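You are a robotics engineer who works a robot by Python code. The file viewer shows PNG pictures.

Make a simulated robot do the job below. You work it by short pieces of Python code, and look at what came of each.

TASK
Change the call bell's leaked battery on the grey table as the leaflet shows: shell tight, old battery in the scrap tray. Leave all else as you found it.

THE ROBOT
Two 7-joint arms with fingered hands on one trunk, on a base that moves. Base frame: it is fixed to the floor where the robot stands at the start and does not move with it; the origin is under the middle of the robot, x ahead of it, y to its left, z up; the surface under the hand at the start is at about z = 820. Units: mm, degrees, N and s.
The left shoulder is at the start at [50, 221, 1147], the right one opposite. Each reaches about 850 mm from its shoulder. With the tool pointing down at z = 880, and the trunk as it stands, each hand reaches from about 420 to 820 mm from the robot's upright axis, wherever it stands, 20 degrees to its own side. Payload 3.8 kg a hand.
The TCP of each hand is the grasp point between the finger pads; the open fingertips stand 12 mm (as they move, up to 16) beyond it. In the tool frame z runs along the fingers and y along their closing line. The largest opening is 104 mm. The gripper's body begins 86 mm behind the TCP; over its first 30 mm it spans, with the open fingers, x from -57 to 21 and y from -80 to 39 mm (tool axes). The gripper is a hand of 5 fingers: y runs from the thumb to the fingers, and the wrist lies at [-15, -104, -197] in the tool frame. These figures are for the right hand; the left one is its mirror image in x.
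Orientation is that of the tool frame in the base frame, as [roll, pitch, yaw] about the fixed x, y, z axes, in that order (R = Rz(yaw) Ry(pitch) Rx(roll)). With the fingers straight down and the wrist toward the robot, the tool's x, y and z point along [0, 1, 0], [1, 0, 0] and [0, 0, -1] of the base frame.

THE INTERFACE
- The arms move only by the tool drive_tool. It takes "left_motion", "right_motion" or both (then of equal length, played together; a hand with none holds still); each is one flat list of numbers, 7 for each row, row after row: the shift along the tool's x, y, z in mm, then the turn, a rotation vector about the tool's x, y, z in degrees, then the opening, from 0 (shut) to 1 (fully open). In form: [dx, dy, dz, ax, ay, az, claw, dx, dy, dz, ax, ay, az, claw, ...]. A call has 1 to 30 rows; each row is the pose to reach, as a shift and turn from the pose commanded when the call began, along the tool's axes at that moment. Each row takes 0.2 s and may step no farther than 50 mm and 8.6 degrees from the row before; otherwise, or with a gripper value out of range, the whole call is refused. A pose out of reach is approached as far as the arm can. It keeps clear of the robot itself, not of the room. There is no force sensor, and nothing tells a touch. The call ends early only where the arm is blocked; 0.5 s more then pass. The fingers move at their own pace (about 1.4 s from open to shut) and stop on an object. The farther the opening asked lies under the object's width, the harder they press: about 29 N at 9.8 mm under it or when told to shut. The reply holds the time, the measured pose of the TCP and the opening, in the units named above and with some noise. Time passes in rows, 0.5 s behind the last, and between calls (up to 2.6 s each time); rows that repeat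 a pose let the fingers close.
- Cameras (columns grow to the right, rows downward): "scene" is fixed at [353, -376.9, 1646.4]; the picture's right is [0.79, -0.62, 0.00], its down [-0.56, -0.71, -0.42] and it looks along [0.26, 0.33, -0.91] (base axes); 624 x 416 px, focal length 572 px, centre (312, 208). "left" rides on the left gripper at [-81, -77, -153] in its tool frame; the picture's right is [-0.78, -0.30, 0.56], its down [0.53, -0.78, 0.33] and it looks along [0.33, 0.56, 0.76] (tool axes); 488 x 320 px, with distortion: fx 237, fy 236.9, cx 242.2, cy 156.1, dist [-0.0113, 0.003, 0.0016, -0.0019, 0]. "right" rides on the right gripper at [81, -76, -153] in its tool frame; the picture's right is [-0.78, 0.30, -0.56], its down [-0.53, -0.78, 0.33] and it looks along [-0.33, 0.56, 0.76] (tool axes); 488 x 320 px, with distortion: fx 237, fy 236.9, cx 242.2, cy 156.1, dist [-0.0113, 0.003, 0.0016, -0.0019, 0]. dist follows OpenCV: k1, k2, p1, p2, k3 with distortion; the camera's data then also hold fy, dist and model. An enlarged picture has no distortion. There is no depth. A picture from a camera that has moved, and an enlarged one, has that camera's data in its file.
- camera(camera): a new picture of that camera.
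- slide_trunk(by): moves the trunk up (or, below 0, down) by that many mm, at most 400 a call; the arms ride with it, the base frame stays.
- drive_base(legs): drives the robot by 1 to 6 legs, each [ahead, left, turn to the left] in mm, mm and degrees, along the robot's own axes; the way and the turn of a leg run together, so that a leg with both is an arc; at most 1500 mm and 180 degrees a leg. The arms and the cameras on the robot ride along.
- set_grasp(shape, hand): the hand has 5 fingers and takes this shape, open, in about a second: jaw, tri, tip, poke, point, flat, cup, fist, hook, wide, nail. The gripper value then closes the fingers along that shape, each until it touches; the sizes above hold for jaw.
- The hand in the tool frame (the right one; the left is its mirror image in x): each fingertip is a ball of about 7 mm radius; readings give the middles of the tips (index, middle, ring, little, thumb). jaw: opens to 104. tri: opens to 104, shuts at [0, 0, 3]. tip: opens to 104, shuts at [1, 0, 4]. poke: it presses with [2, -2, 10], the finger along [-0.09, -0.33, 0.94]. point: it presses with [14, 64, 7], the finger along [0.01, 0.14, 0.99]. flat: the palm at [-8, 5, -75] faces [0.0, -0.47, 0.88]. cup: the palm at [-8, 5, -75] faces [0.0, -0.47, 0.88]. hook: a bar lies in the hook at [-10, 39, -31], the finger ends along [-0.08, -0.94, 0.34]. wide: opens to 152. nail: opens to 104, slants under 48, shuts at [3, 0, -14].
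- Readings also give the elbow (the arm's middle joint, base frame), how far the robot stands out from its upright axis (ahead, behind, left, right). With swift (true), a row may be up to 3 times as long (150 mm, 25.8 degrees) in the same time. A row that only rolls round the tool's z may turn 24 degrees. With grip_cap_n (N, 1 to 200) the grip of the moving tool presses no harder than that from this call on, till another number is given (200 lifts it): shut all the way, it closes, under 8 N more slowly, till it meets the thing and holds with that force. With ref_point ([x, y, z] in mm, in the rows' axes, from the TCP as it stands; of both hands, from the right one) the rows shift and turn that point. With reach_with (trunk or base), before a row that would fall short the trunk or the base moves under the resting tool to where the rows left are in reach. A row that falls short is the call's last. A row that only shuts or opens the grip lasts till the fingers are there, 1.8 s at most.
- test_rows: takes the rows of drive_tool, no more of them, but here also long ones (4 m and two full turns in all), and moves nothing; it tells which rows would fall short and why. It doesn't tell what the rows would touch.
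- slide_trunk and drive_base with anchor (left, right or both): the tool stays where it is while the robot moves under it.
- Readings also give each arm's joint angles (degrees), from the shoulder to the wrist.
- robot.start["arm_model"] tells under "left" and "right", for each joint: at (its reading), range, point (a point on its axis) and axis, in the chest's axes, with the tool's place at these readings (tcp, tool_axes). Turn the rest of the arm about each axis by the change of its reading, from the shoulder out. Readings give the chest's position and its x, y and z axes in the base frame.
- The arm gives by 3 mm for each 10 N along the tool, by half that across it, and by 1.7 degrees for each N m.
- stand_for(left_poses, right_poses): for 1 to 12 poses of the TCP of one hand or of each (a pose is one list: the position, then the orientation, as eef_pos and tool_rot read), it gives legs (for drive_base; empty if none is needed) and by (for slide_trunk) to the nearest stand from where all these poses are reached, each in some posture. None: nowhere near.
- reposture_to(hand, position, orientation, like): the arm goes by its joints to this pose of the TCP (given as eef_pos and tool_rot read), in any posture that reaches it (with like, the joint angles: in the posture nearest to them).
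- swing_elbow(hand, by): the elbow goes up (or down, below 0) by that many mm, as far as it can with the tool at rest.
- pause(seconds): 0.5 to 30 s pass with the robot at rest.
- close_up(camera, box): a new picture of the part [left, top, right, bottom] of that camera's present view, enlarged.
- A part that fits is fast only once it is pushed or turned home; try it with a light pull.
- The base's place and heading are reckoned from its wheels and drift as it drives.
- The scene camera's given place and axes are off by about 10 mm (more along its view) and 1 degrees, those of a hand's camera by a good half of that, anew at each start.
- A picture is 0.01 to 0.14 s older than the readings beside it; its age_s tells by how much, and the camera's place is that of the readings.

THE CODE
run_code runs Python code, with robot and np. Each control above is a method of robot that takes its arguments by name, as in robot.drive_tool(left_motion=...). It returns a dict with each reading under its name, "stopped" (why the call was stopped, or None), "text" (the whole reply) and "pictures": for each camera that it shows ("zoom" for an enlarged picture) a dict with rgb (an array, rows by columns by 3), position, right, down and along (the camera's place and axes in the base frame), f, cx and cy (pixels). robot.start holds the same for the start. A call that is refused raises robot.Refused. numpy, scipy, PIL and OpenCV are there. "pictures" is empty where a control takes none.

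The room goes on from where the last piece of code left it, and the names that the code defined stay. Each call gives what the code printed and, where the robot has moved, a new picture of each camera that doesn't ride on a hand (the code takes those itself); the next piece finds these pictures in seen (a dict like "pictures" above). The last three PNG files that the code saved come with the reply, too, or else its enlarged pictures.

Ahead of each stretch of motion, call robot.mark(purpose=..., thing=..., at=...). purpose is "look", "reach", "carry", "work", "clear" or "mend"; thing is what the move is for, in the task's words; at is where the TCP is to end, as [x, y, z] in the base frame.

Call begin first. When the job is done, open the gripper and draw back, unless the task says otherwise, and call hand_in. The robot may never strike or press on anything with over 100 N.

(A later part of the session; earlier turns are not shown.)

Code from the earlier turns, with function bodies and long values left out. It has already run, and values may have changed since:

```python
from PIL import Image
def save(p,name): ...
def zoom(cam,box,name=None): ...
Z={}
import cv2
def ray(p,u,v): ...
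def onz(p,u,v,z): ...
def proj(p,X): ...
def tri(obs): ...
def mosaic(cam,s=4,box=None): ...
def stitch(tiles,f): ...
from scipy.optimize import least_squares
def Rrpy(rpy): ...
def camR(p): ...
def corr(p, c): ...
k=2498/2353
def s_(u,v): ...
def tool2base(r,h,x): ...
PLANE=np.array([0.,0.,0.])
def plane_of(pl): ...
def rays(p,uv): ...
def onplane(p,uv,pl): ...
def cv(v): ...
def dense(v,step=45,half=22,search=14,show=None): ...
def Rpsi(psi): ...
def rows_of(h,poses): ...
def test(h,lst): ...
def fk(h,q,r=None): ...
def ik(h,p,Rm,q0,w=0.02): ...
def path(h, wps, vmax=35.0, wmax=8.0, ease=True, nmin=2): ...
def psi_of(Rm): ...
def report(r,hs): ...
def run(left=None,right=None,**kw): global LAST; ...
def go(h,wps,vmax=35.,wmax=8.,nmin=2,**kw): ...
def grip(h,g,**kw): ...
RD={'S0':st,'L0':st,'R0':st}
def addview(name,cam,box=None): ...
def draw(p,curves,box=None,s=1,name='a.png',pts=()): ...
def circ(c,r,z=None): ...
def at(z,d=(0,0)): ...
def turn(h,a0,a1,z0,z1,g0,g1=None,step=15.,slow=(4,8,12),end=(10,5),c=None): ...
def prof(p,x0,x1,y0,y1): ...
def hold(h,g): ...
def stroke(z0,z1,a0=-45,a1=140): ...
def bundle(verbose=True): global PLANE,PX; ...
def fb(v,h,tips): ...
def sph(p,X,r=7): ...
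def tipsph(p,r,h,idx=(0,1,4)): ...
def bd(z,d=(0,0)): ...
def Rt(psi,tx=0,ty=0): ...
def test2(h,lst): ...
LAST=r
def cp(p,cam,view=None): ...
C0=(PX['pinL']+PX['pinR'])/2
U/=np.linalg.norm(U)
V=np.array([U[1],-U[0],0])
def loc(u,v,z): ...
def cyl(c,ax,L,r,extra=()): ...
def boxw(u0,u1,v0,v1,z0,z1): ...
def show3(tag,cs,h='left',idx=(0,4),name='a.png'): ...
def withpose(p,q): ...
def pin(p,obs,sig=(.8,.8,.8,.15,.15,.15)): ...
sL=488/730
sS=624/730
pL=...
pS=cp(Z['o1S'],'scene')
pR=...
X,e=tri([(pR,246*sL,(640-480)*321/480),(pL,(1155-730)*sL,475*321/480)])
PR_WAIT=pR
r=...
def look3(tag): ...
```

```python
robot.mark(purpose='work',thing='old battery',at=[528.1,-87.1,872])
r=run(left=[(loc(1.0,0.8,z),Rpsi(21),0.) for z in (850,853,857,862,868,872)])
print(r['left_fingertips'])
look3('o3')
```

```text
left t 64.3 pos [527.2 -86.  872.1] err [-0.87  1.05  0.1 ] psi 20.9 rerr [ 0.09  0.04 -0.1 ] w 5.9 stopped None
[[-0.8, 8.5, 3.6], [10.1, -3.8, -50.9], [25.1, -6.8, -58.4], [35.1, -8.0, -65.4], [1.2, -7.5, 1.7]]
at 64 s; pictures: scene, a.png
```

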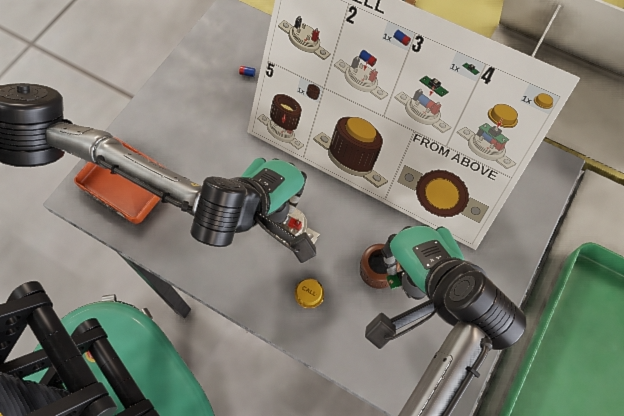

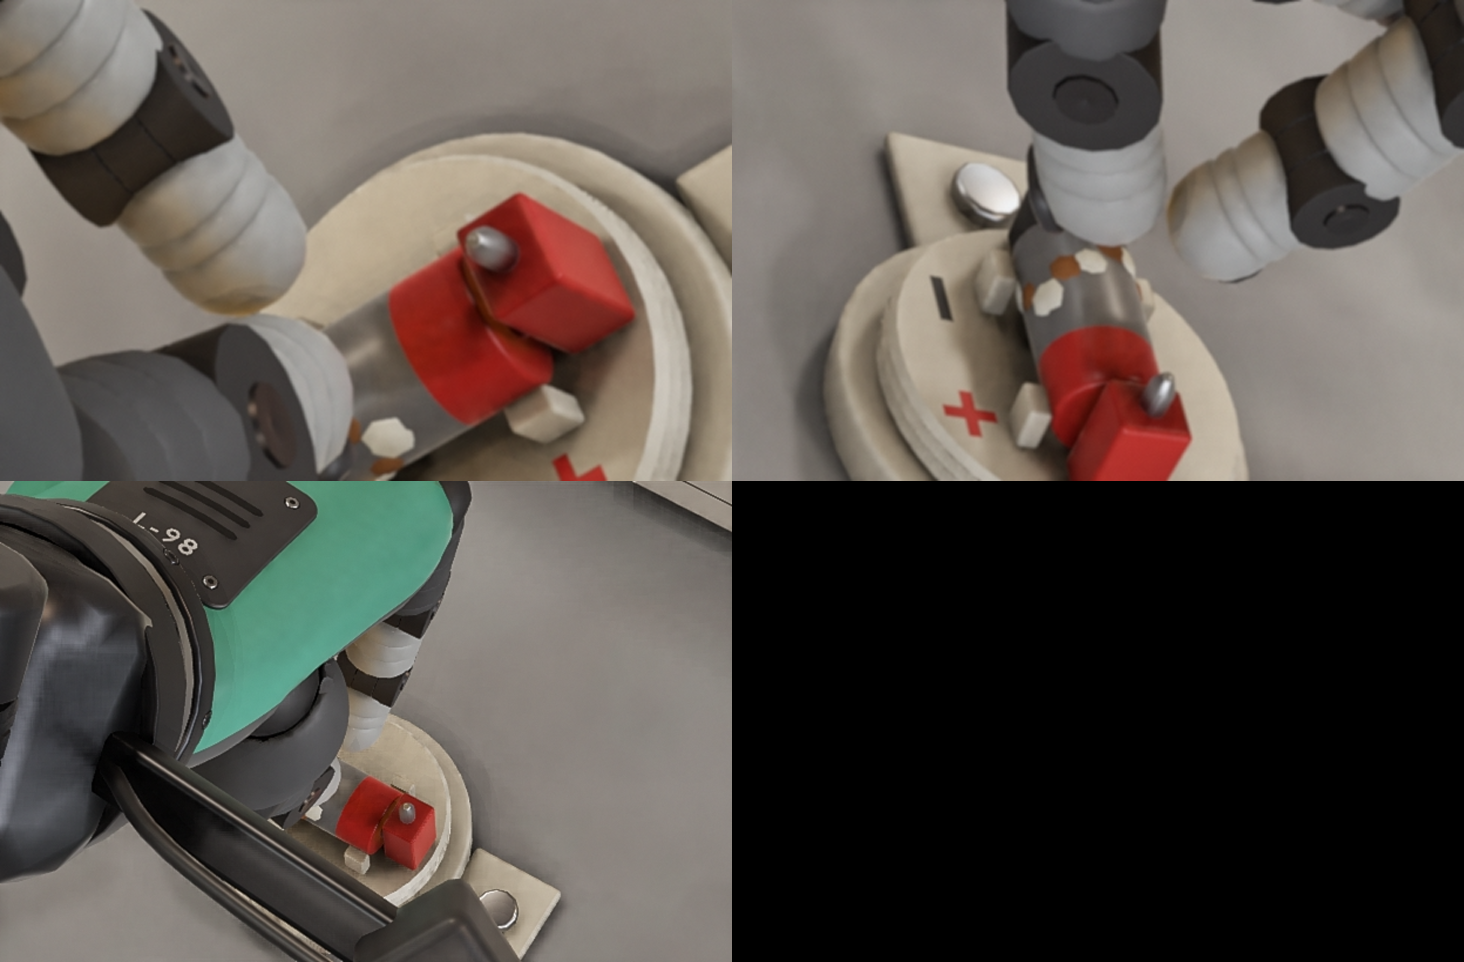

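```python
ims=[]
for tag in ['o2','o3']:
    p=withpose(Z[tag+'R'],PR_WAIT)
    cs=cyl(loc(0.3,0,843.3),U,26,7.5,(-4,))[2:]+tipsph(p,RD[tag],'left',(0,4))+[np.array([loc(0,v,836) for v in (-24,24)]),np.array([loc(0,v,843.3) for v in (-24,24)])]
    ims.append(draw(p,cs,[90,80,420,321],2.5,None))
Image.fromarray(np.hstack(ims)).save('a.png')
print(RD['o2']['text']); print(RD['o3']['text'])
Z['o3R2']=zoom('right',[110,0,250,92],'b.png')
```

```text
t: 62.6
left_eef_pos: [527.4, -87.1, 848.6]
left_tool_rot: [180.0, -0.1, 110.9]
left_grip_width: 18.1
left_shape: tip
left_fingertips: [[-0.5, 12.3, 4.0], [8.0, -3.3, -50.3], [25.1, -6.8, -58.4], [35.5, -7.9, -64.4], [0.1, -13.1, 1.5]]
left_joint angles: [64.6, -1.0, -69.4, 80.9, 14.7, -101.3, 84.5]
left_elbow: [299.1, 190.9, 991.9]
right_eef_pos: [584.9, -277.0, 907.9]
right_tool_rot: [-179.8, 0.0, 160.4]
right_grip_width: 14.7
right_shape: tri
right_fingertips: [[10.2, 13.4, 4.2], [-10.0, 14.6, 4.3], [-25.0, -4.2, -66.2], [-37.3, -5.0, -71.0], [-1.3, -15.2, 1.4]]
right_joint angles: [81.2, 53.8, -70.7, 71.5, 109.9, -71.4, -59.1]
right_elbow: [240.9, -437.6, 1098.9]
left joints allow a turn about the tool's z of: [150.0, -50.0]
trunk travel left (down, up): [-225.0, 231.0]
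robot x, y, heading: [0.9, -1.3, 0.3]
stands out: [651.0, 316.0, 300.0, 507.0]
chest position: [12.2, -1.0, 1151.1]
chest axes: [[0.99, 0.0, -0.1414], [0.0, 1.0, 0.0001], [0.1414, -0.0001, 0.99]]
t: 64.3
left_eef_pos: [527.2, -86.0, 872.1]
left_tool_rot: [180.0, -0.1, 110.9]
left_grip_width: 5.9
left_shape: tip
left_fingertips: [[-0.8, 8.5, 3.6], [10.1, -3.8, -50.9], [25.1, -6.8, -58.4], [35.1, -8.0, -65.4], [1.2, -7.5, 1.7]]
left_joint angles: [66.0, -1.1, -67.8, 82.5, 15.4, -103.9, 83.4]
left_elbow: [307.6, 188.5, 1001.1]
right_eef_pos: [584.9, -277.0, 907.9]
right_tool_rot: [-179.8, 0.0, 160.4]
right_grip_width: 14.6
right_shape: tri
right_fingertips: [[10.2, 13.4, 4.2], [-10.0, 14.6, 4.3], [-25.0, -4.2, -66.2], [-37.3, -5.0, -71.0], [-1.3, -15.2, 1.4]]
right_joint angles: [81.2, 53.8, -70.7, 71.5, 109.9, -71.4, -59.1]
right_elbow: [240.9, -437.6, 1098.9]
left joints allow a turn about the tool's z of: [160.0, -60.0]
trunk travel left (down, up): [-225.0, 231.0]
robot x, y, heading: [0.9, -1.3, 0.3]
stands out: [651.0, 316.0, 300.0, 506.0]
chest position: [12.2, -0.9, 1151.1]
chest axes: [[0.99, 0.0, -0.1414], [0.0001, 1.0, 0.0], [0.1414, -0.0001, 0.99]]
at 64 s; pictures: a.png, b.png
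```

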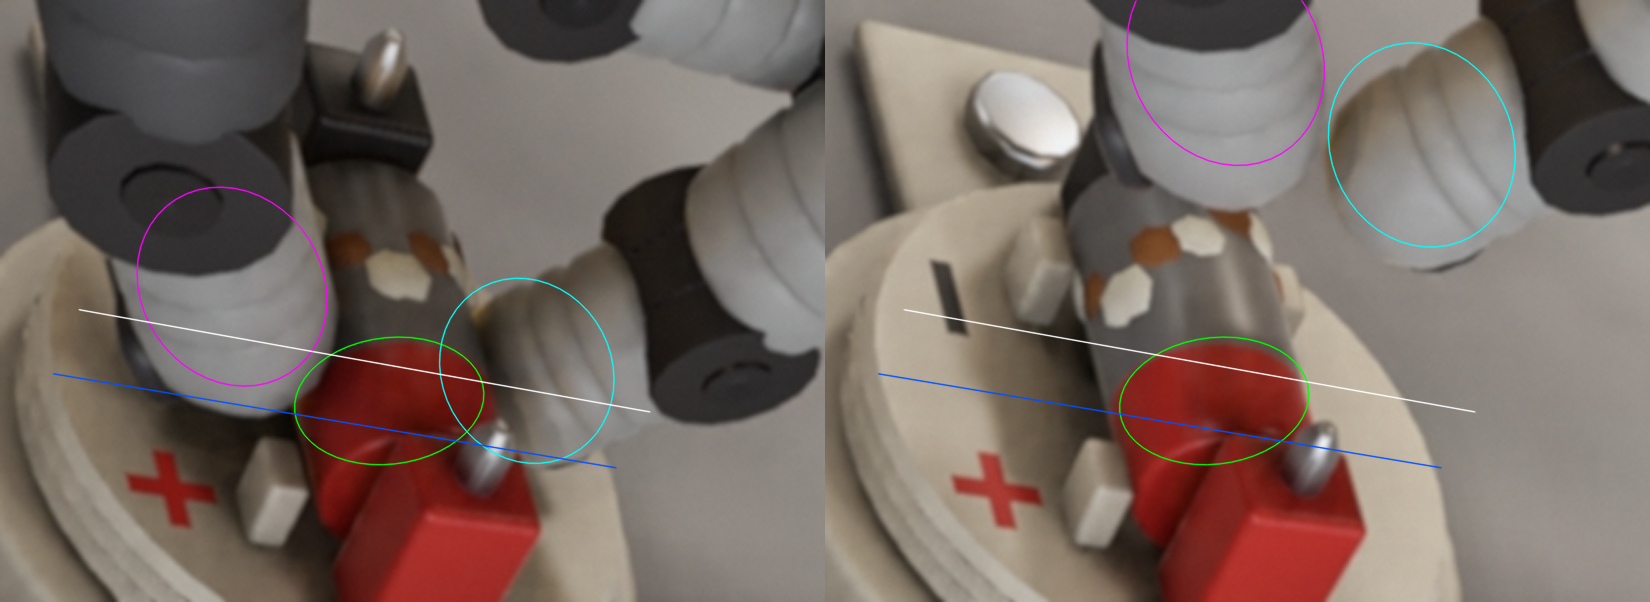

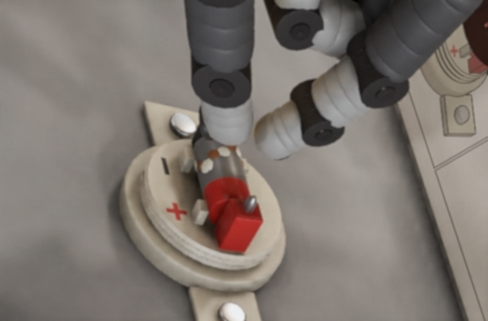

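```python
robot.mark(purpose='mend',thing='old battery',at=[527.4,-87.6,846.3])
r=run(left=hold('left',0.27)+[(loc(0.8,0.0,z),Rt(21,-2),0.27) for z in (864,855,849,846.3)]+[(loc(0.8,0.0,846.3),Rt(21,-2),0.)],grip_cap_n=10)
print(r['left_fingertips'])
look3('o4')
```

```text
left t 67.1 pos [524.1 -88.2 847.7] err [-3.3  -0.68  1.4 ] psi 21.0 rerr [-0.13  0.06 -0.  ] w 24.6 stopped None
[[-0.9, 15.2, 3.2], [8.8, -4.1, -50.2], [25.1, -7.5, -58.1], [35.1, -8.0, -65.4], [1.2, -20.3, 3.4]]
at 68 s; pictures: scene, a.png
```

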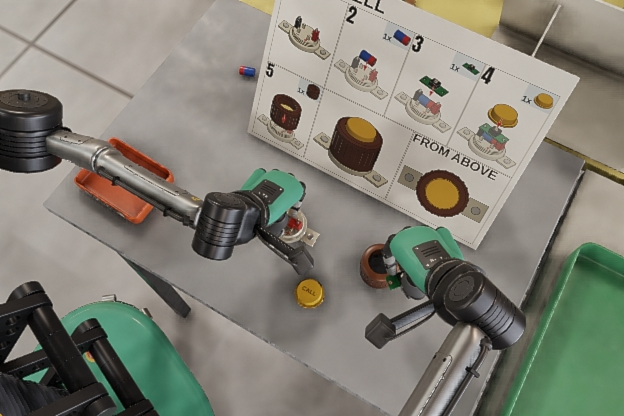

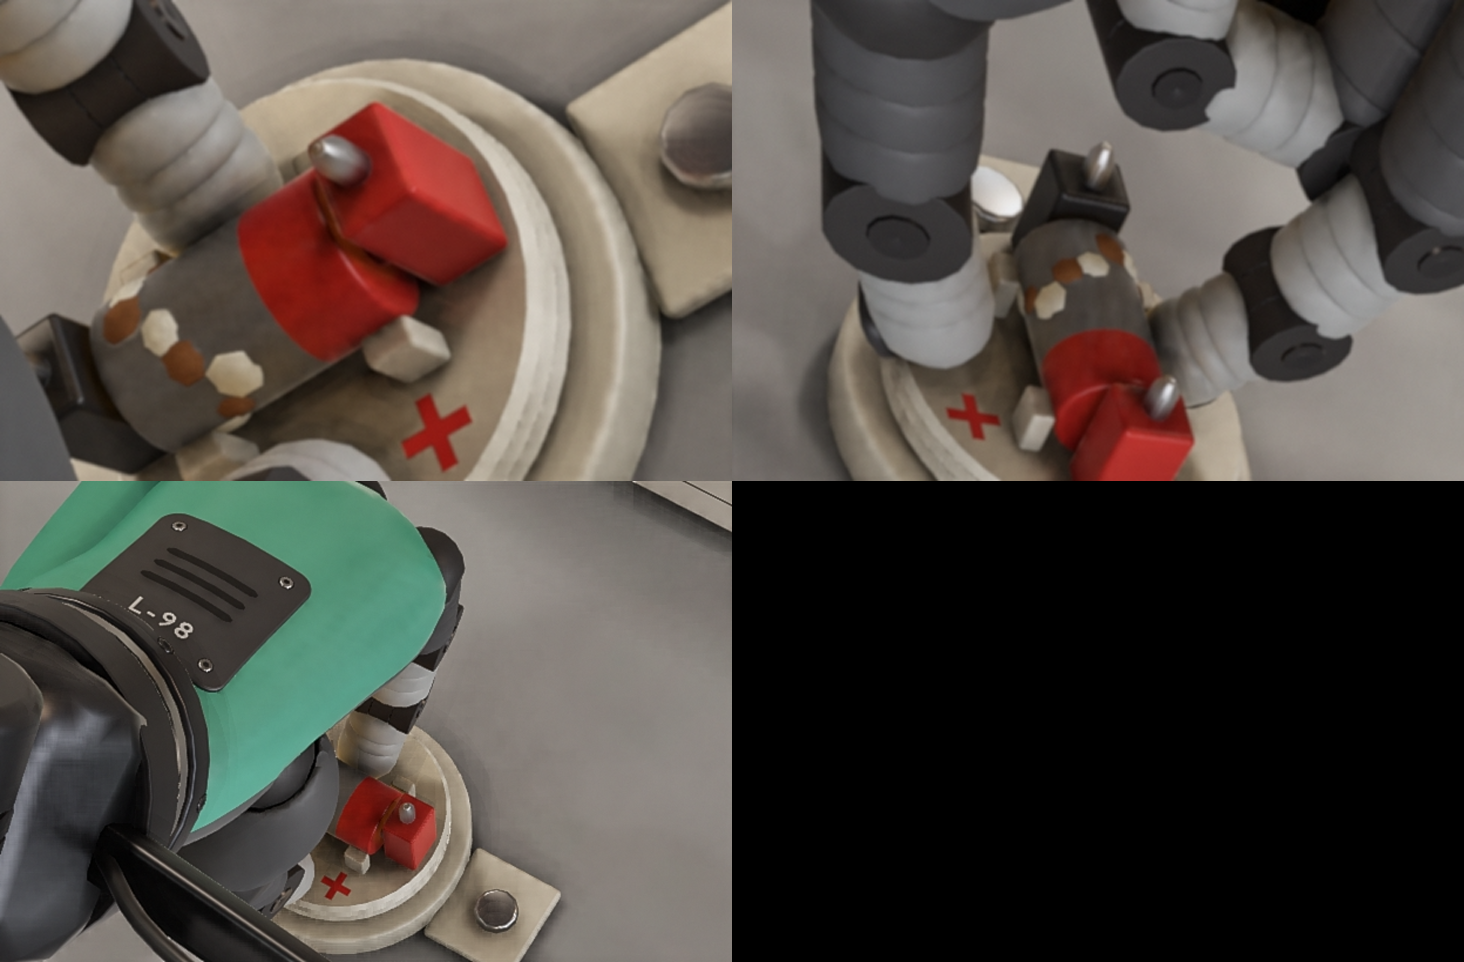

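```python
r=run(left=[(loc(0.8,0.0,z),Rt(21,-2),0.) for z in (848.3,848.6,848.6)])
print(r['left_fingertips'])
look3('o5')
```

```text
left t 68.8 pos [525.3 -88.9 846. ] err [-2.1  -1.38 -2.6 ] psi 21.0 rerr [-0.07  0.19  0.  ] w 24.6 stopped None
[[-1.5, 12.6, 1.7], [9.8, -1.4, -59.4], [24.9, -5.3, -64.8], [37.8, -6.5, -70.9], [-0.5, -20.4, 2.9]]
at 70 s; pictures: scene, a.png
```

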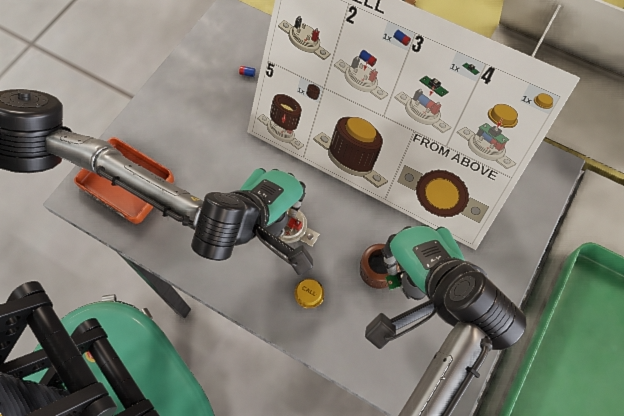

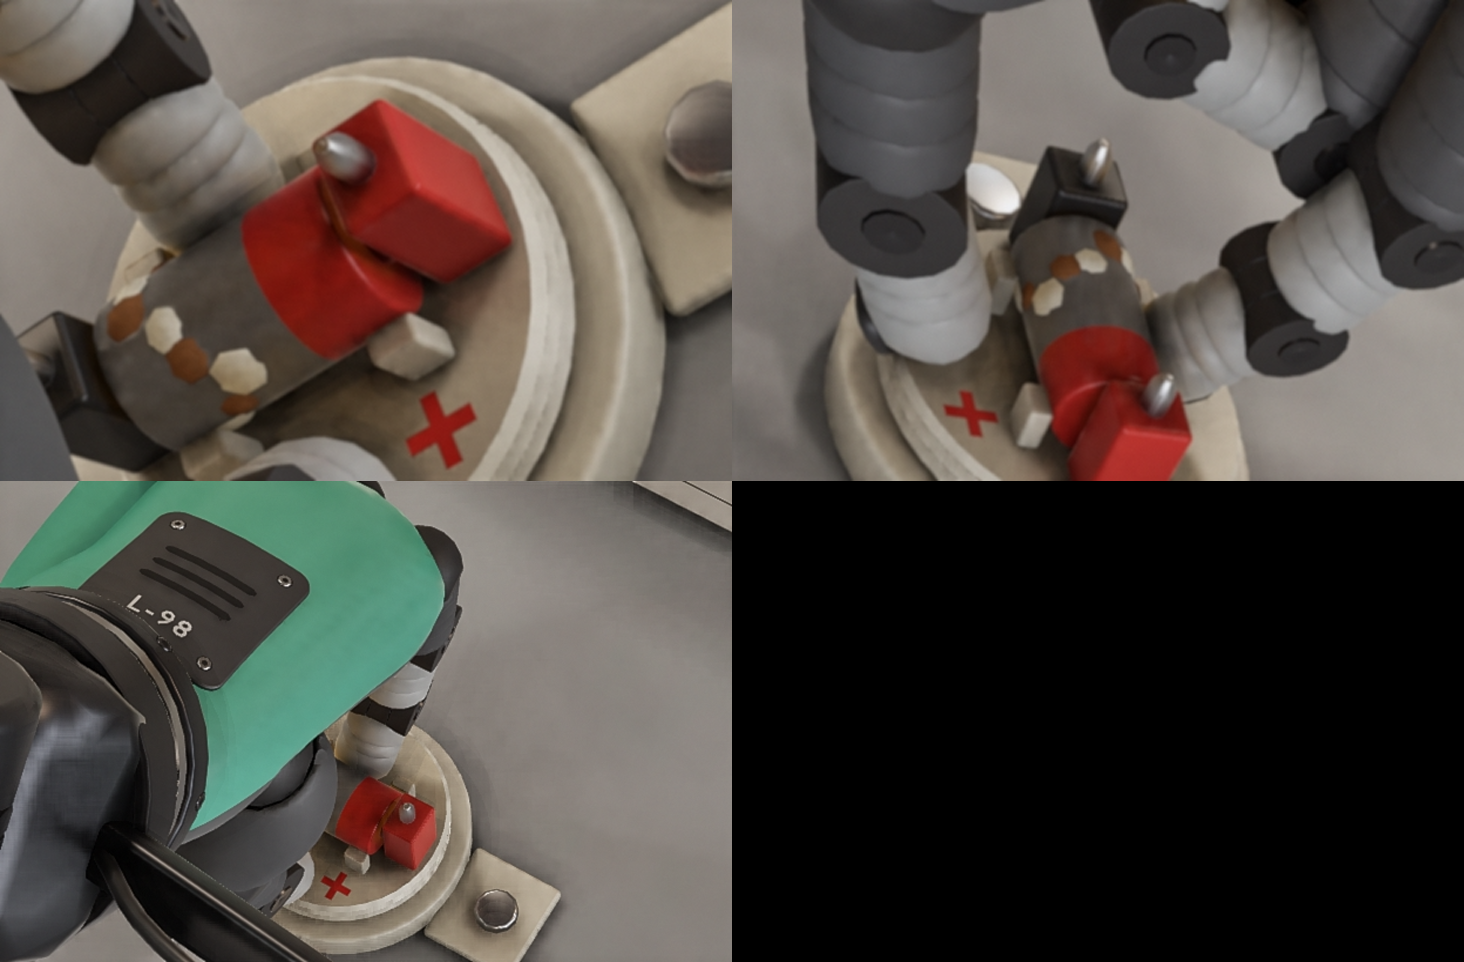

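```python
robot.mark(purpose='mend',thing='old battery',at=[528,-87.3,847.6])
r=run(left=hold('left',0.31))
p=lambda z:loc(0.8,0.6,z)
r=run(left=[(p(851),Rpsi(21),0.31),(p(851),Rpsi(21),0.19),(p(849),Rpsi(21),0.19),(p(847.6),Rpsi(21),0.19)])
print(r['left_fingertips'])
r=run(left=hold('left',0.),grip_cap_n=10)
print(r['left_fingertips'])
look3('o6')
```

```text
left t 71.5 pos [526.5 -86.3 846.8] err [-0.9   1.22 -1.8 ] psi 21.1 rerr [-0.11  0.28  0.1 ] w 34.4 stopped None
left t 73.2 pos [528.2 -87.7 849.3] err [ 0.24 -0.39  1.7 ] psi 21.2 rerr [-0.07  0.19  0.2 ] w 18.0 stopped None
[[-1.5, 17.5, 4.1], [9.0, -3.9, -46.9], [24.5, -7.5, -55.3], [35.7, -7.6, -62.2], [-0.2, -18.1, 2.8]]
left t 73.9 pos [527.9 -87.6 850.2] err [-0.06 -0.29  2.6 ] psi 21.2 rerr [-0.13  0.06  0.2 ] w 5.9 stopped None
[[-0.2, 13.4, 5.4], [9.0, -3.9, -46.9], [24.5, -7.5, -55.3], [35.7, -7.6, -62.2], [0.6, -12.8, 4.3]]
at 74 s; pictures: scene, a.png
```

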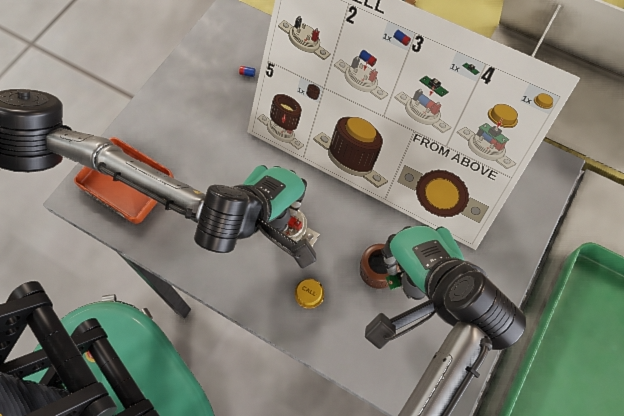

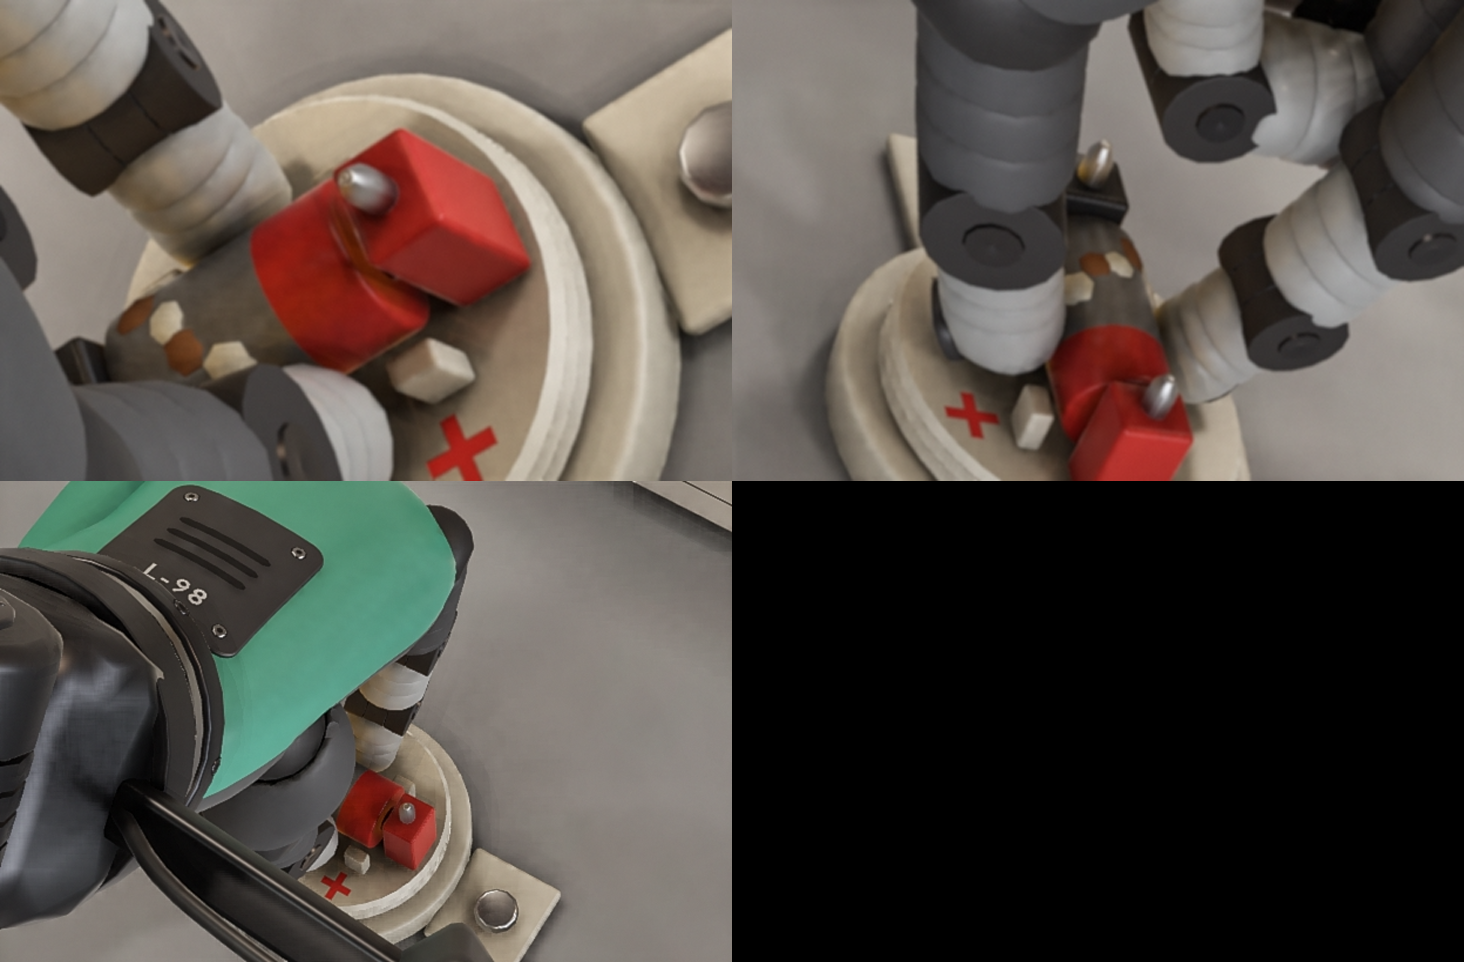

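```python
robot.mark(purpose='work',thing='old battery',at=[528,-87.3,856])
r=run(left=[(loc(0.8,0.3,z),Rpsi(21),0.) for z in (850,853,856)])
print(r['left_fingertips'])
look3('o7')
```

```text
left t 74.9 pos [527.9 -86.7 855.1] err [ 0.22  0.71 -0.9 ] psi 21.0 rerr [-0.13  0.06 -0.  ] w 10.4 stopped None
[[-1.4, 11.8, 3.7], [7.8, -3.0, -56.6], [24.9, -7.6, -64.0], [35.5, -6.6, -68.8], [0.0, -11.8, 2.5]]
at 75 s; pictures: scene, a.png
```

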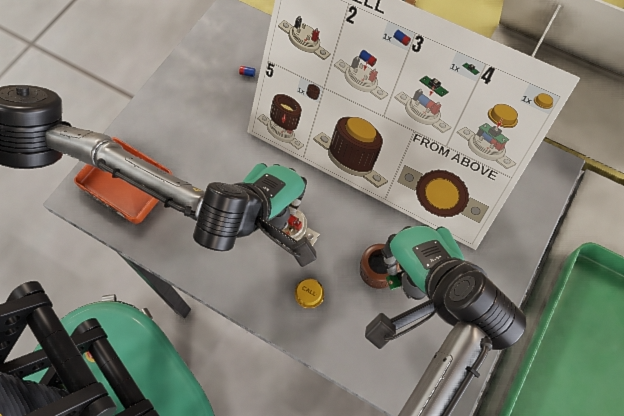

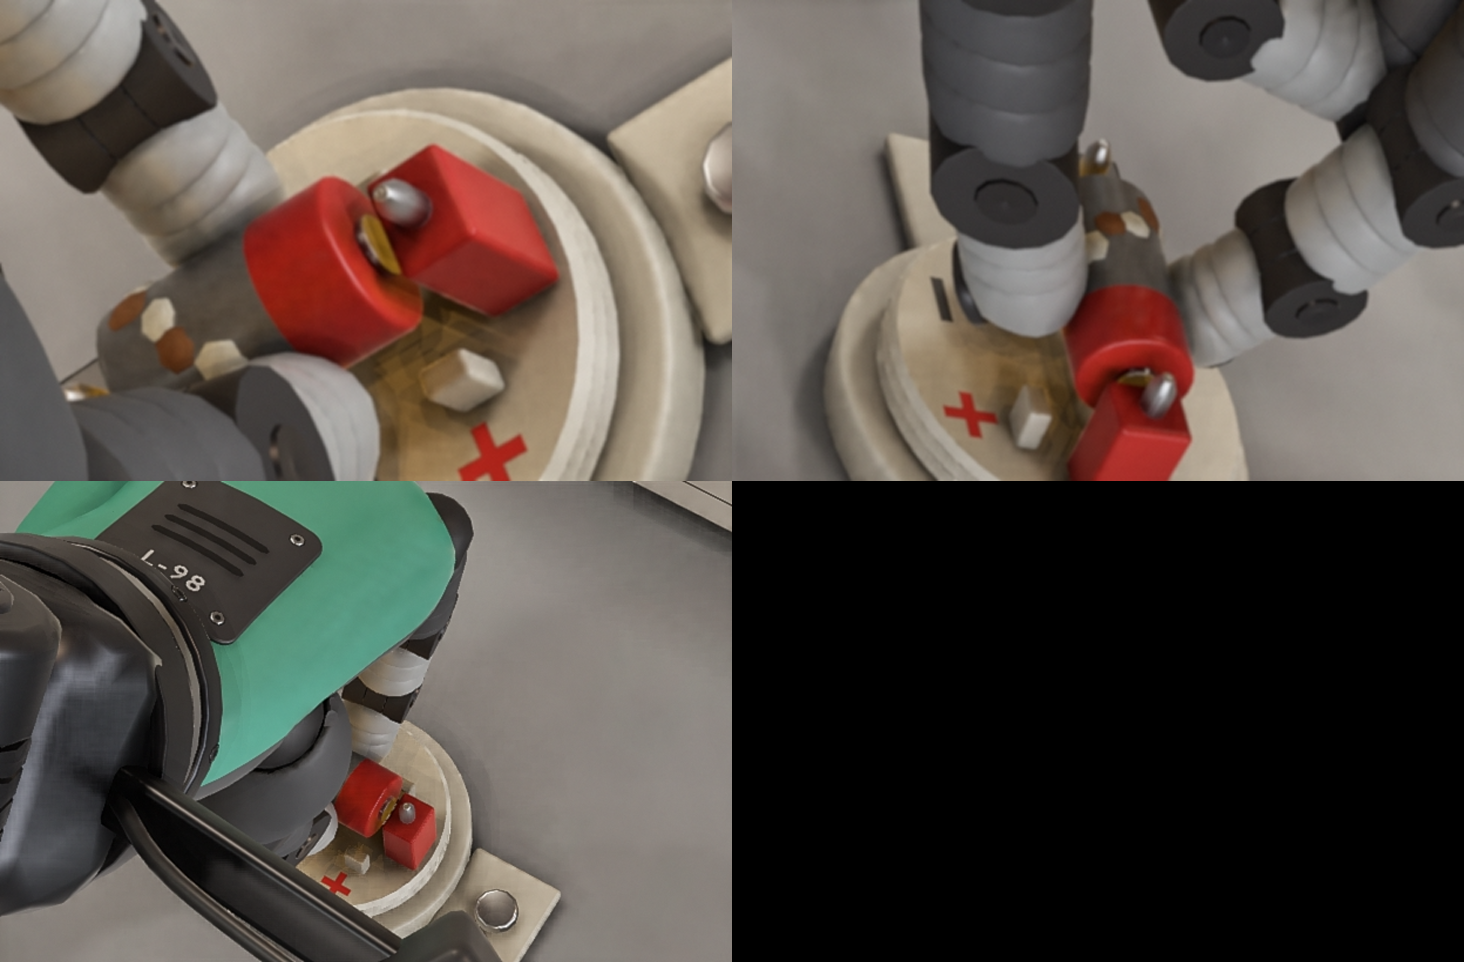

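```python
robot.mark(purpose='carry',thing='old battery',at=[528,-87.3,878])
r=run(left=[(loc(0.8,0.3,z),Rpsi(21),0.) for z in (860,866,873,878)])
print(r['left_fingertips'])
look3('o8')
```

```text
left t 76.0 pos [527.4 -87.1 878.6] err [-0.28  0.31  0.6 ] psi 21.1 rerr [-0.04  0.09  0.1 ] w 10.4 stopped None
[[-1.4, 11.8, 3.7], [8.2, -2.3, -58.6], [24.4, -3.5, -66.8], [36.7, -6.1, -69.1], [0.0, -11.8, 2.5]]
at 76 s; pictures: scene, a.png
```

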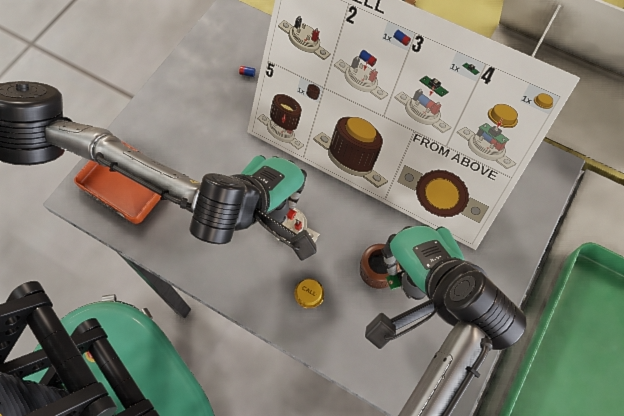

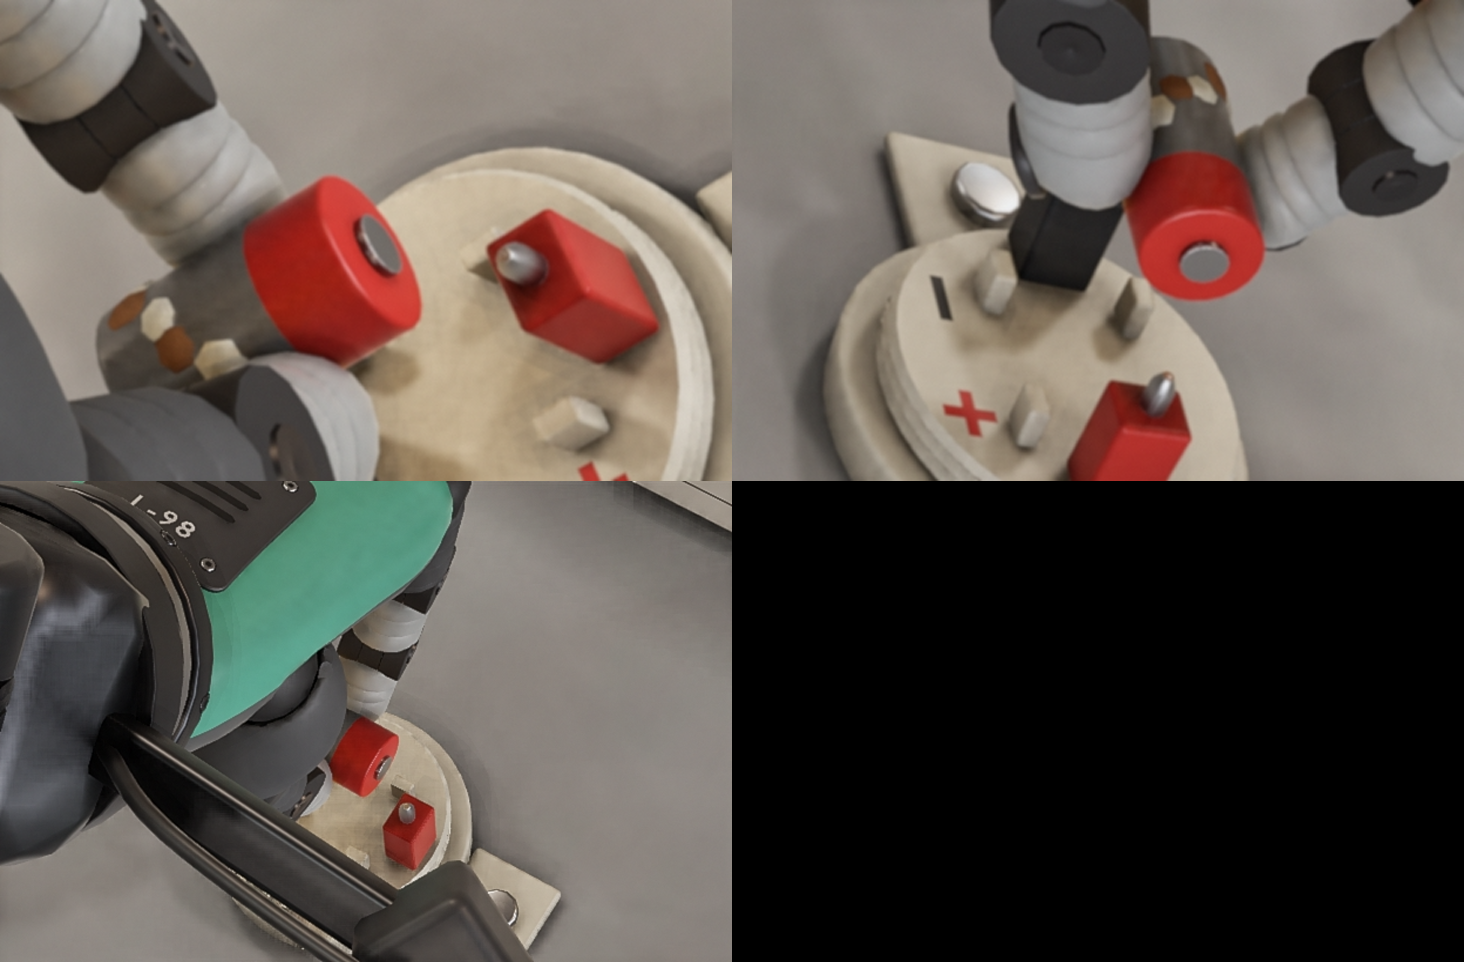

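```python
Sc=cv('S0')
tc=np.array([onz(Sc,uv[0]*k,uv[1]*k,847) for uv in [(425,518),(655,675),(520,843),(280,680)]]); print(tc,tc.mean(0))
Zt=cp(Z['tray'],'scene'); print([onz(Zt,*uv,823) for uv in [(278,90),(478,213),(142,240)]])
TR=np.array([376,130.])
for psi,tx in [(21,0),(0,0),(-20,0),(0,10),(21,15)]:
    print(psi,tx,end=' ')
    test2('left',[(np.array([470,20,900]),Rt((21+psi)/2,tx/2)),(np.array([*TR,885]),Rt(psi,tx)),(np.array([*TR,838]),Rt(psi,tx))])
q=np.array(LAST['left_joint angles'])
for psi in (21,0,-20):
    qq,e=ik('left',np.array([*TR,838]),Rt(psi),q); print(psi,qq.round(),e,fk('left',qq)[2][3])
```

```text
[[391.28 208.75 847.  ]
 [427.91  80.86 847.  ]
 [342.93  50.81 847.  ]
 [302.76 178.42 847.  ]] [366.22 129.71 847.  ]
[array([387.01, 204.66, 823.  ]), array([421.69, 101.83, 823.  ]), array([306.63, 178.34, 823.  ])]
21 0 every row is in reach
0 0 left hand would fall short: row 2 (row 2: joint 4 at its end (1 is at the shoulder); short by 12.0 mm and 1.0 degrees; another posture of the arm reaches the last pose; with reach_with the robot looks for a place from which the rows are in reach)
-20 0 left hand would fall short: row 2 (row 2: joint 4 at its end (1 is at the shoulder); short by 12.0 mm and 1.0 degrees; another posture of the arm reaches the last pose; with reach_with the robot looks for a place from which the rows are in reach)
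0 10 every row is in reach
21 15 every row is in reach
21 [  48.   49.  -68.  139.   18. -105.   93.] 0.015171332858650414 [195.86 423.54 990.96]
0 [ 51.  60. -70. 142.  23. -86.  77.] 0.02031547138639507 [ 174.8   459.62 1027.83]
-20 [ 54.  68. -71. 142.  31. -66.  59.] 0.02441406378014841 [ 154.63  482.07 1059.5 ]
at 76 s; pictures: scene
```

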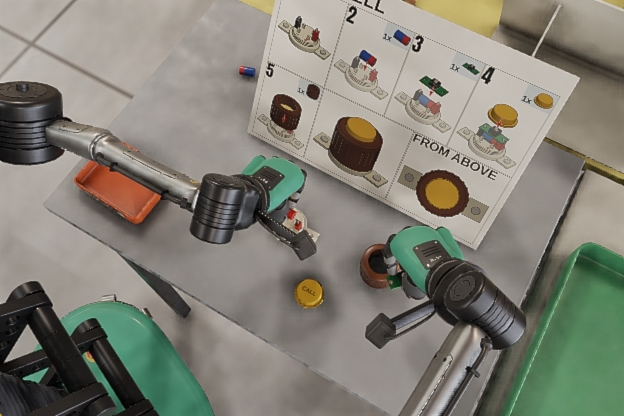

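```python
TR=np.array([361,128.])
wp=[([490,-30,897],Rt(21,3),0.),([385,105,888],Rt(21,9),0.),([361,128,866],Rt(21,10),0.),([361,128,846],Rt(21,10),0.)]
ps=path('left',wp,vmax=32)+[(np.array([361,128,841.]),Rt(21,10),0.)]
t=robot.test_rows(left_motion=rows_of('left',ps))['text']; print(t)
if t.startswith('every'):
    robot.mark(purpose='carry',thing='old battery',at=[361,128,841])
    r=run(left=ps); print(r['left_fingertips'],r['left_joint angles'])
    a=zoom('left',[180,120,362,240],'a.png'); b=zoom('scene',[50,125,200,225],'b.png'); Z['empty']=zoom('scene',[240,185,344,254],'c.png')
```

```text
every row is in reach
left fingertips at the last pose, as now bent (base frame): [[371.0, 131.0, 836.0], [365.0, 138.0, 900.0], [358.0, 154.0, 907.0], [353.0, 165.0, 912.0], [348.0, 124.0, 841.0]]
left t 78.8 pos [359.7 127.7 840.4] err [-1.3 -0.3 -0.6] psi 20.8 rerr [-0.   0.  -0.2] w 10.5 stopped None
[[-1.4, 11.8, 3.7], [8.2, -2.3, -58.6], [24.4, -3.5, -66.8], [36.7, -6.1, -69.1], [-1.1, -11.9, 2.8]] [64.8, 53.2, -78.7, 138.4, 38.6, -99.5, 99.9]
at 79 s; pictures: scene, a.png, b.png, c.png
```

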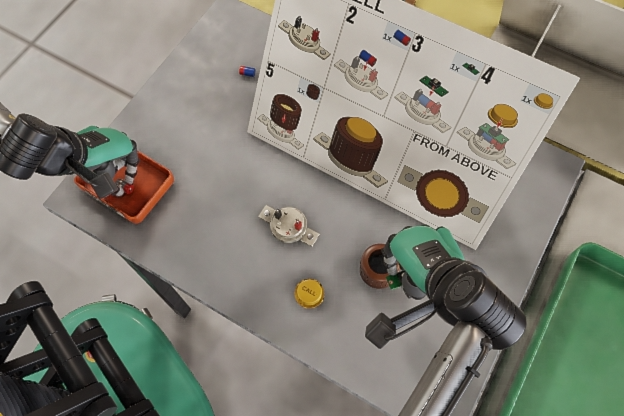

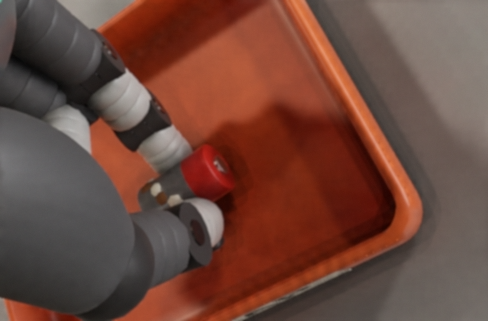

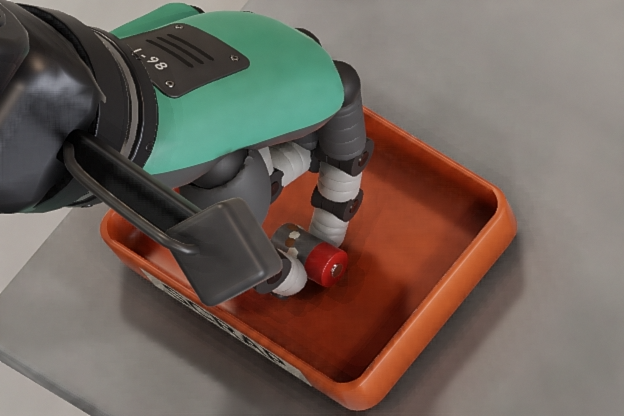

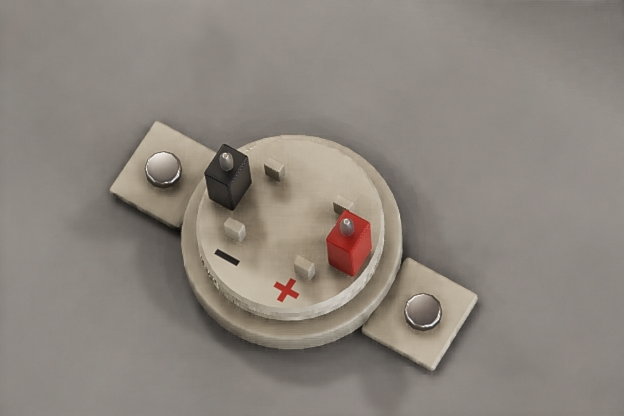

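```python
Z['bat2']=zoom('scene',[210,45,288,97])
pB=cp(Z['bat2'],'scene')
def colmask(p):
    im=np.array(p['rgb']).astype(float); r_,g_,b_=im[...,0],im[...,1],im[...,2]
    red=(r_>1.7*g_)&(r_>1.7*b_)&(r_>50)&(np.abs(g_-b_)<0.12*r_+4); blue=(b_>1.35*r_)&(b_>1.15*g_)&(b_>40)
    return red,blue
def hull_of(p,roi=None):
    red,blue=colmask(p); m=(red|blue).astype(np.uint8)
    m=cv2.morphologyEx(m,cv2.MORPH_CLOSE,np.ones((5,5),np.uint8))
    n,lab,stt,_=cv2.connectedComponentsWithStats(m); 
    sc=[(blue&(lab==i)).sum() if roi is None else -np.linalg.norm(_[i]-roi)*(1 if stt[i,4]>300 else 1e3) for i in range(1,n)]
    m=(lab==1+int(np.argmax(sc))).astype(np.uint8)
    c=cv2.convexHull(cv2.findContours(m,cv2.RETR_EXTERNAL,cv2.CHAIN_APPROX_NONE)[0][0])[:,0]+.5
    return c
DIRS=np.stack([np.cos(np.linspace(0,2*np.pi,48,endpoint=False)),np.sin(np.linspace(0,2*np.pi,48,endpoint=False))],1)
def bat_model(x,L=25.6,rr=7.5):
    th=np.radians(x[3]); ax=np.array([np.cos(th),np.sin(th),0]); return cyl(x[:3],ax,L,rr,(L/2-8.7,))
def fit_bat(views,x0,zsig=None,free=False):
    H=[(p,(hull_of(p,proj(p,np.array(x0[:3]))[0])@DIRS.T).max(0)+0.5) for p in views]
    def f(x):
        c=np.vstack(bat_model(x[:4],*(x[4:] if free else ()))[:2]); o=[((proj(p,c)@DIRS.T).max(0)-h) for p,h in H]
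        return np.concatenate(o+[[(x[2]-x0[2])/(zsig or 50)*7]])
    s=least_squares(f,np.array(list(x0)+([25.6,7.5] if free else []),float),loss='soft_l1'); print('fit',s.x,'rms',np.sqrt(np.mean(s.fun**2)).round(2)); return s.x
pLb=cp(Z['lb'],'left','L0')
xb=fit_bat([pB,pLb],[649,190,827.3,130],free=True)
xb=fit_bat([pB,pLb],[649,190,827.3,130],zsig=0.5)
n,c=plane_of(PLANE)
e0=onplane(cv('S0'),np.array([[933,497],[1035,0]])*k,PLANE); ed=(e0[1]-e0[0])/np.linalg.norm(e0[1]-e0[0]); side=np.cross(n,ed); side*=np.sign(side[1])
for ty in (0,-10,-15):
    Rm=Rt(xb[3]-90,0,ty); X=np.array([xb[0],xb[1],833.5])+Rm@(np.array([-81,-77,-153])-15*np.array([.33,.56,.76]))
    print(ty,X,'normal dist',round(n@X-c,1),'left of edge',round((X-e0[0])@side,1))
draw(pB,bat_model(xb),None,1,'a.png');
```

```text
fit [648.97 189.44 828.32 127.71  25.63   7.54] rms 0.61
fit [649.13 189.6  827.98 127.71] rms 1.19
0 [634.15  69.37 997.9 ] normal dist 44.8 left of edge -40.3
-10 [ 615.89   92.99 1010.33] normal dist 58.4 left of edge -11.7
-15 [ 606.33  105.35 1014.54] normal dist 64.4 left of edge 3.3
at 79 s; pictures: a.png
```

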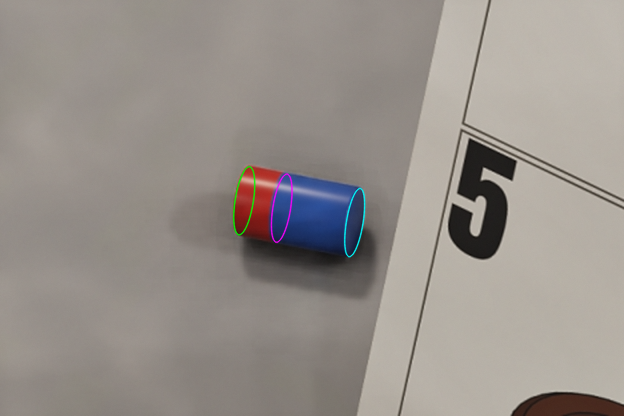

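```python
robot.mark(purpose='clear',thing='old battery',at=[365,128,880])
r=grip('left',0.24)
RB=Rt(37.7,0,-8)
NBp=np.array([649.0,189.5,0])+0.5*np.array([np.cos(np.radians(127.7)),np.sin(np.radians(127.7)),0])
ps=path('left',[([364,129,874],Rt(21,9),0.24),([440,150,900],Rt(25,5,-3),0.25),([590,183,890],Rt(34,0,-7),0.26),(NBp+[0,0,858],RB,0.26)],vmax=36)
t=robot.test_rows(left_motion=rows_of('left',ps))['text']; print(t)
if t.startswith('every'):
    robot.mark(purpose='reach',thing='new battery',at=[648.7,189.9,833])
    r=run(left=ps); print(r['left_fingertips'],r['left_joint angles'])
    Z['n1L']=zoom('left',[215,150,317,217],'a.png'); Z['n1S']=zoom('scene',[150,0,330,120],'b.png'); RD['n1']=LAST; b=zoom('scene',[50,125,200,225],'c.png')
```

```text
left t 80.5 pos [359.8 127.7 840.6] err [-1.2 -0.3 -0.4] psi 20.8 rerr [ 0.04 -0.09 -0.2 ] w 22.0 stopped None
every row is in reach
left fingertips at the last pose, as now bent (base frame): [[664.0, 202.0, 855.0], [635.0, 200.0, 905.0], [622.0, 211.0, 910.0], [614.0, 220.0, 916.0], [632.0, 177.0, 856.0]]
left t 83.2 pos [649.9 190.7 858. ] err [1.21 0.8  0.  ] psi 37.7 rerr [ 0.06 -0.08  0.01] w 24.1 stopped None
[[-0.1, 20.1, 5.2], [8.7, -4.7, -47.5], [25.6, -7.3, -55.2], [36.0, -7.9, -62.4], [0.0, -20.4, 3.1]] [74.6, 35.9, -71.8, 83.5, 34.6, -80.0, 87.4]
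at 83 s; pictures: scene, a.png, b.png, c.png
```

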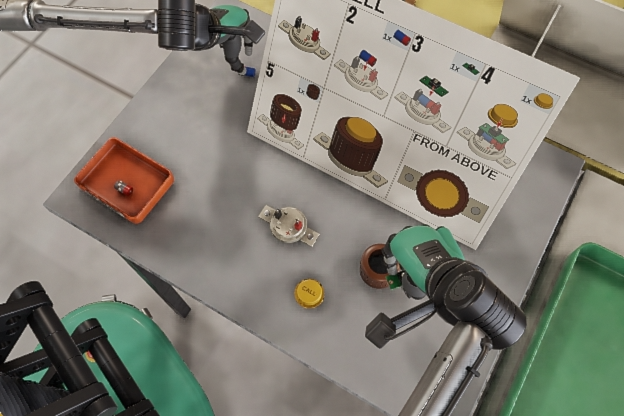

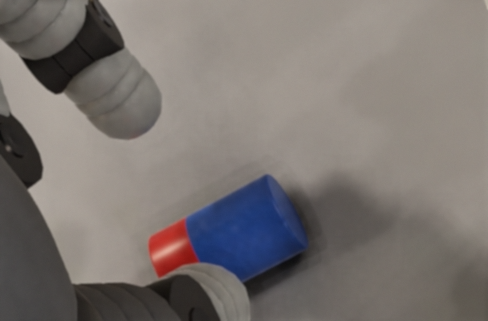

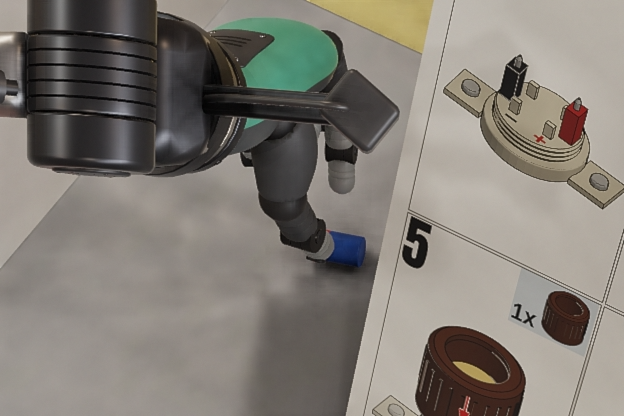

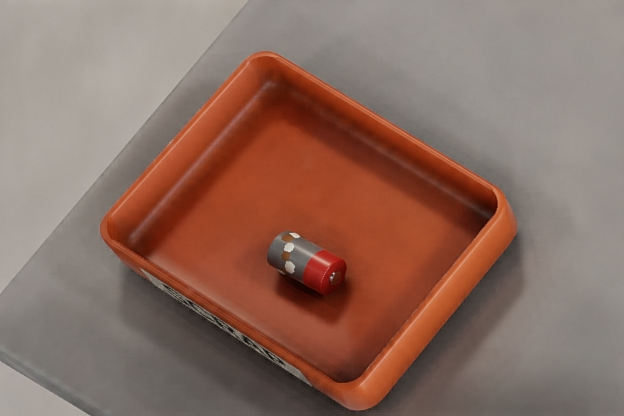

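```python
pL=cp(Z['n1L'],'left')
draw(pL,bat_model(xb)+tipsph(pL,RD['n1'],'left',(0,4)),None,2,'a.png')
def sil_fit(p,x0,dirs_ok,zfix=True):
    h=(hull_of(p,proj(p,np.array(x0[:3]))[0])@DIRS.T).max(0)+0.5
    def f(x):
        c=np.vstack(bat_model([x[0],x[1],x0[2],x[2]])[:2]); return ((proj(p,c)@DIRS.T).max(0)-h)[dirs_ok]
    s=least_squares(f,[x0[0],x0[1],x0[3]],loss='soft_l1'); print(s.x,np.round(s.fun,1)); return s.x
ang=np.degrees(np.arctan2(DIRS[:,1],DIRS[:,0]))
xs=sil_fit(pL,xb,~((ang>65)&(ang<165)))
```

```text
[648.77 188.88 127.46] [ 0.1 -0.1 -0.1 -0.1 -0.1 -0.1  0.1 -0.2 -0.7 -0.4 -0.5 -0.3 -0.2  0.1  0.1  0.  -0.1 -0.  -0.2 -0.5 -1.2 -0.8 -0.4  0.   0.1  0.3  0.4  0.5  0.5
  0.9  0.3 -1.1 -1.2 -1.1 -0.7]
at 83 s; pictures: a.png
```

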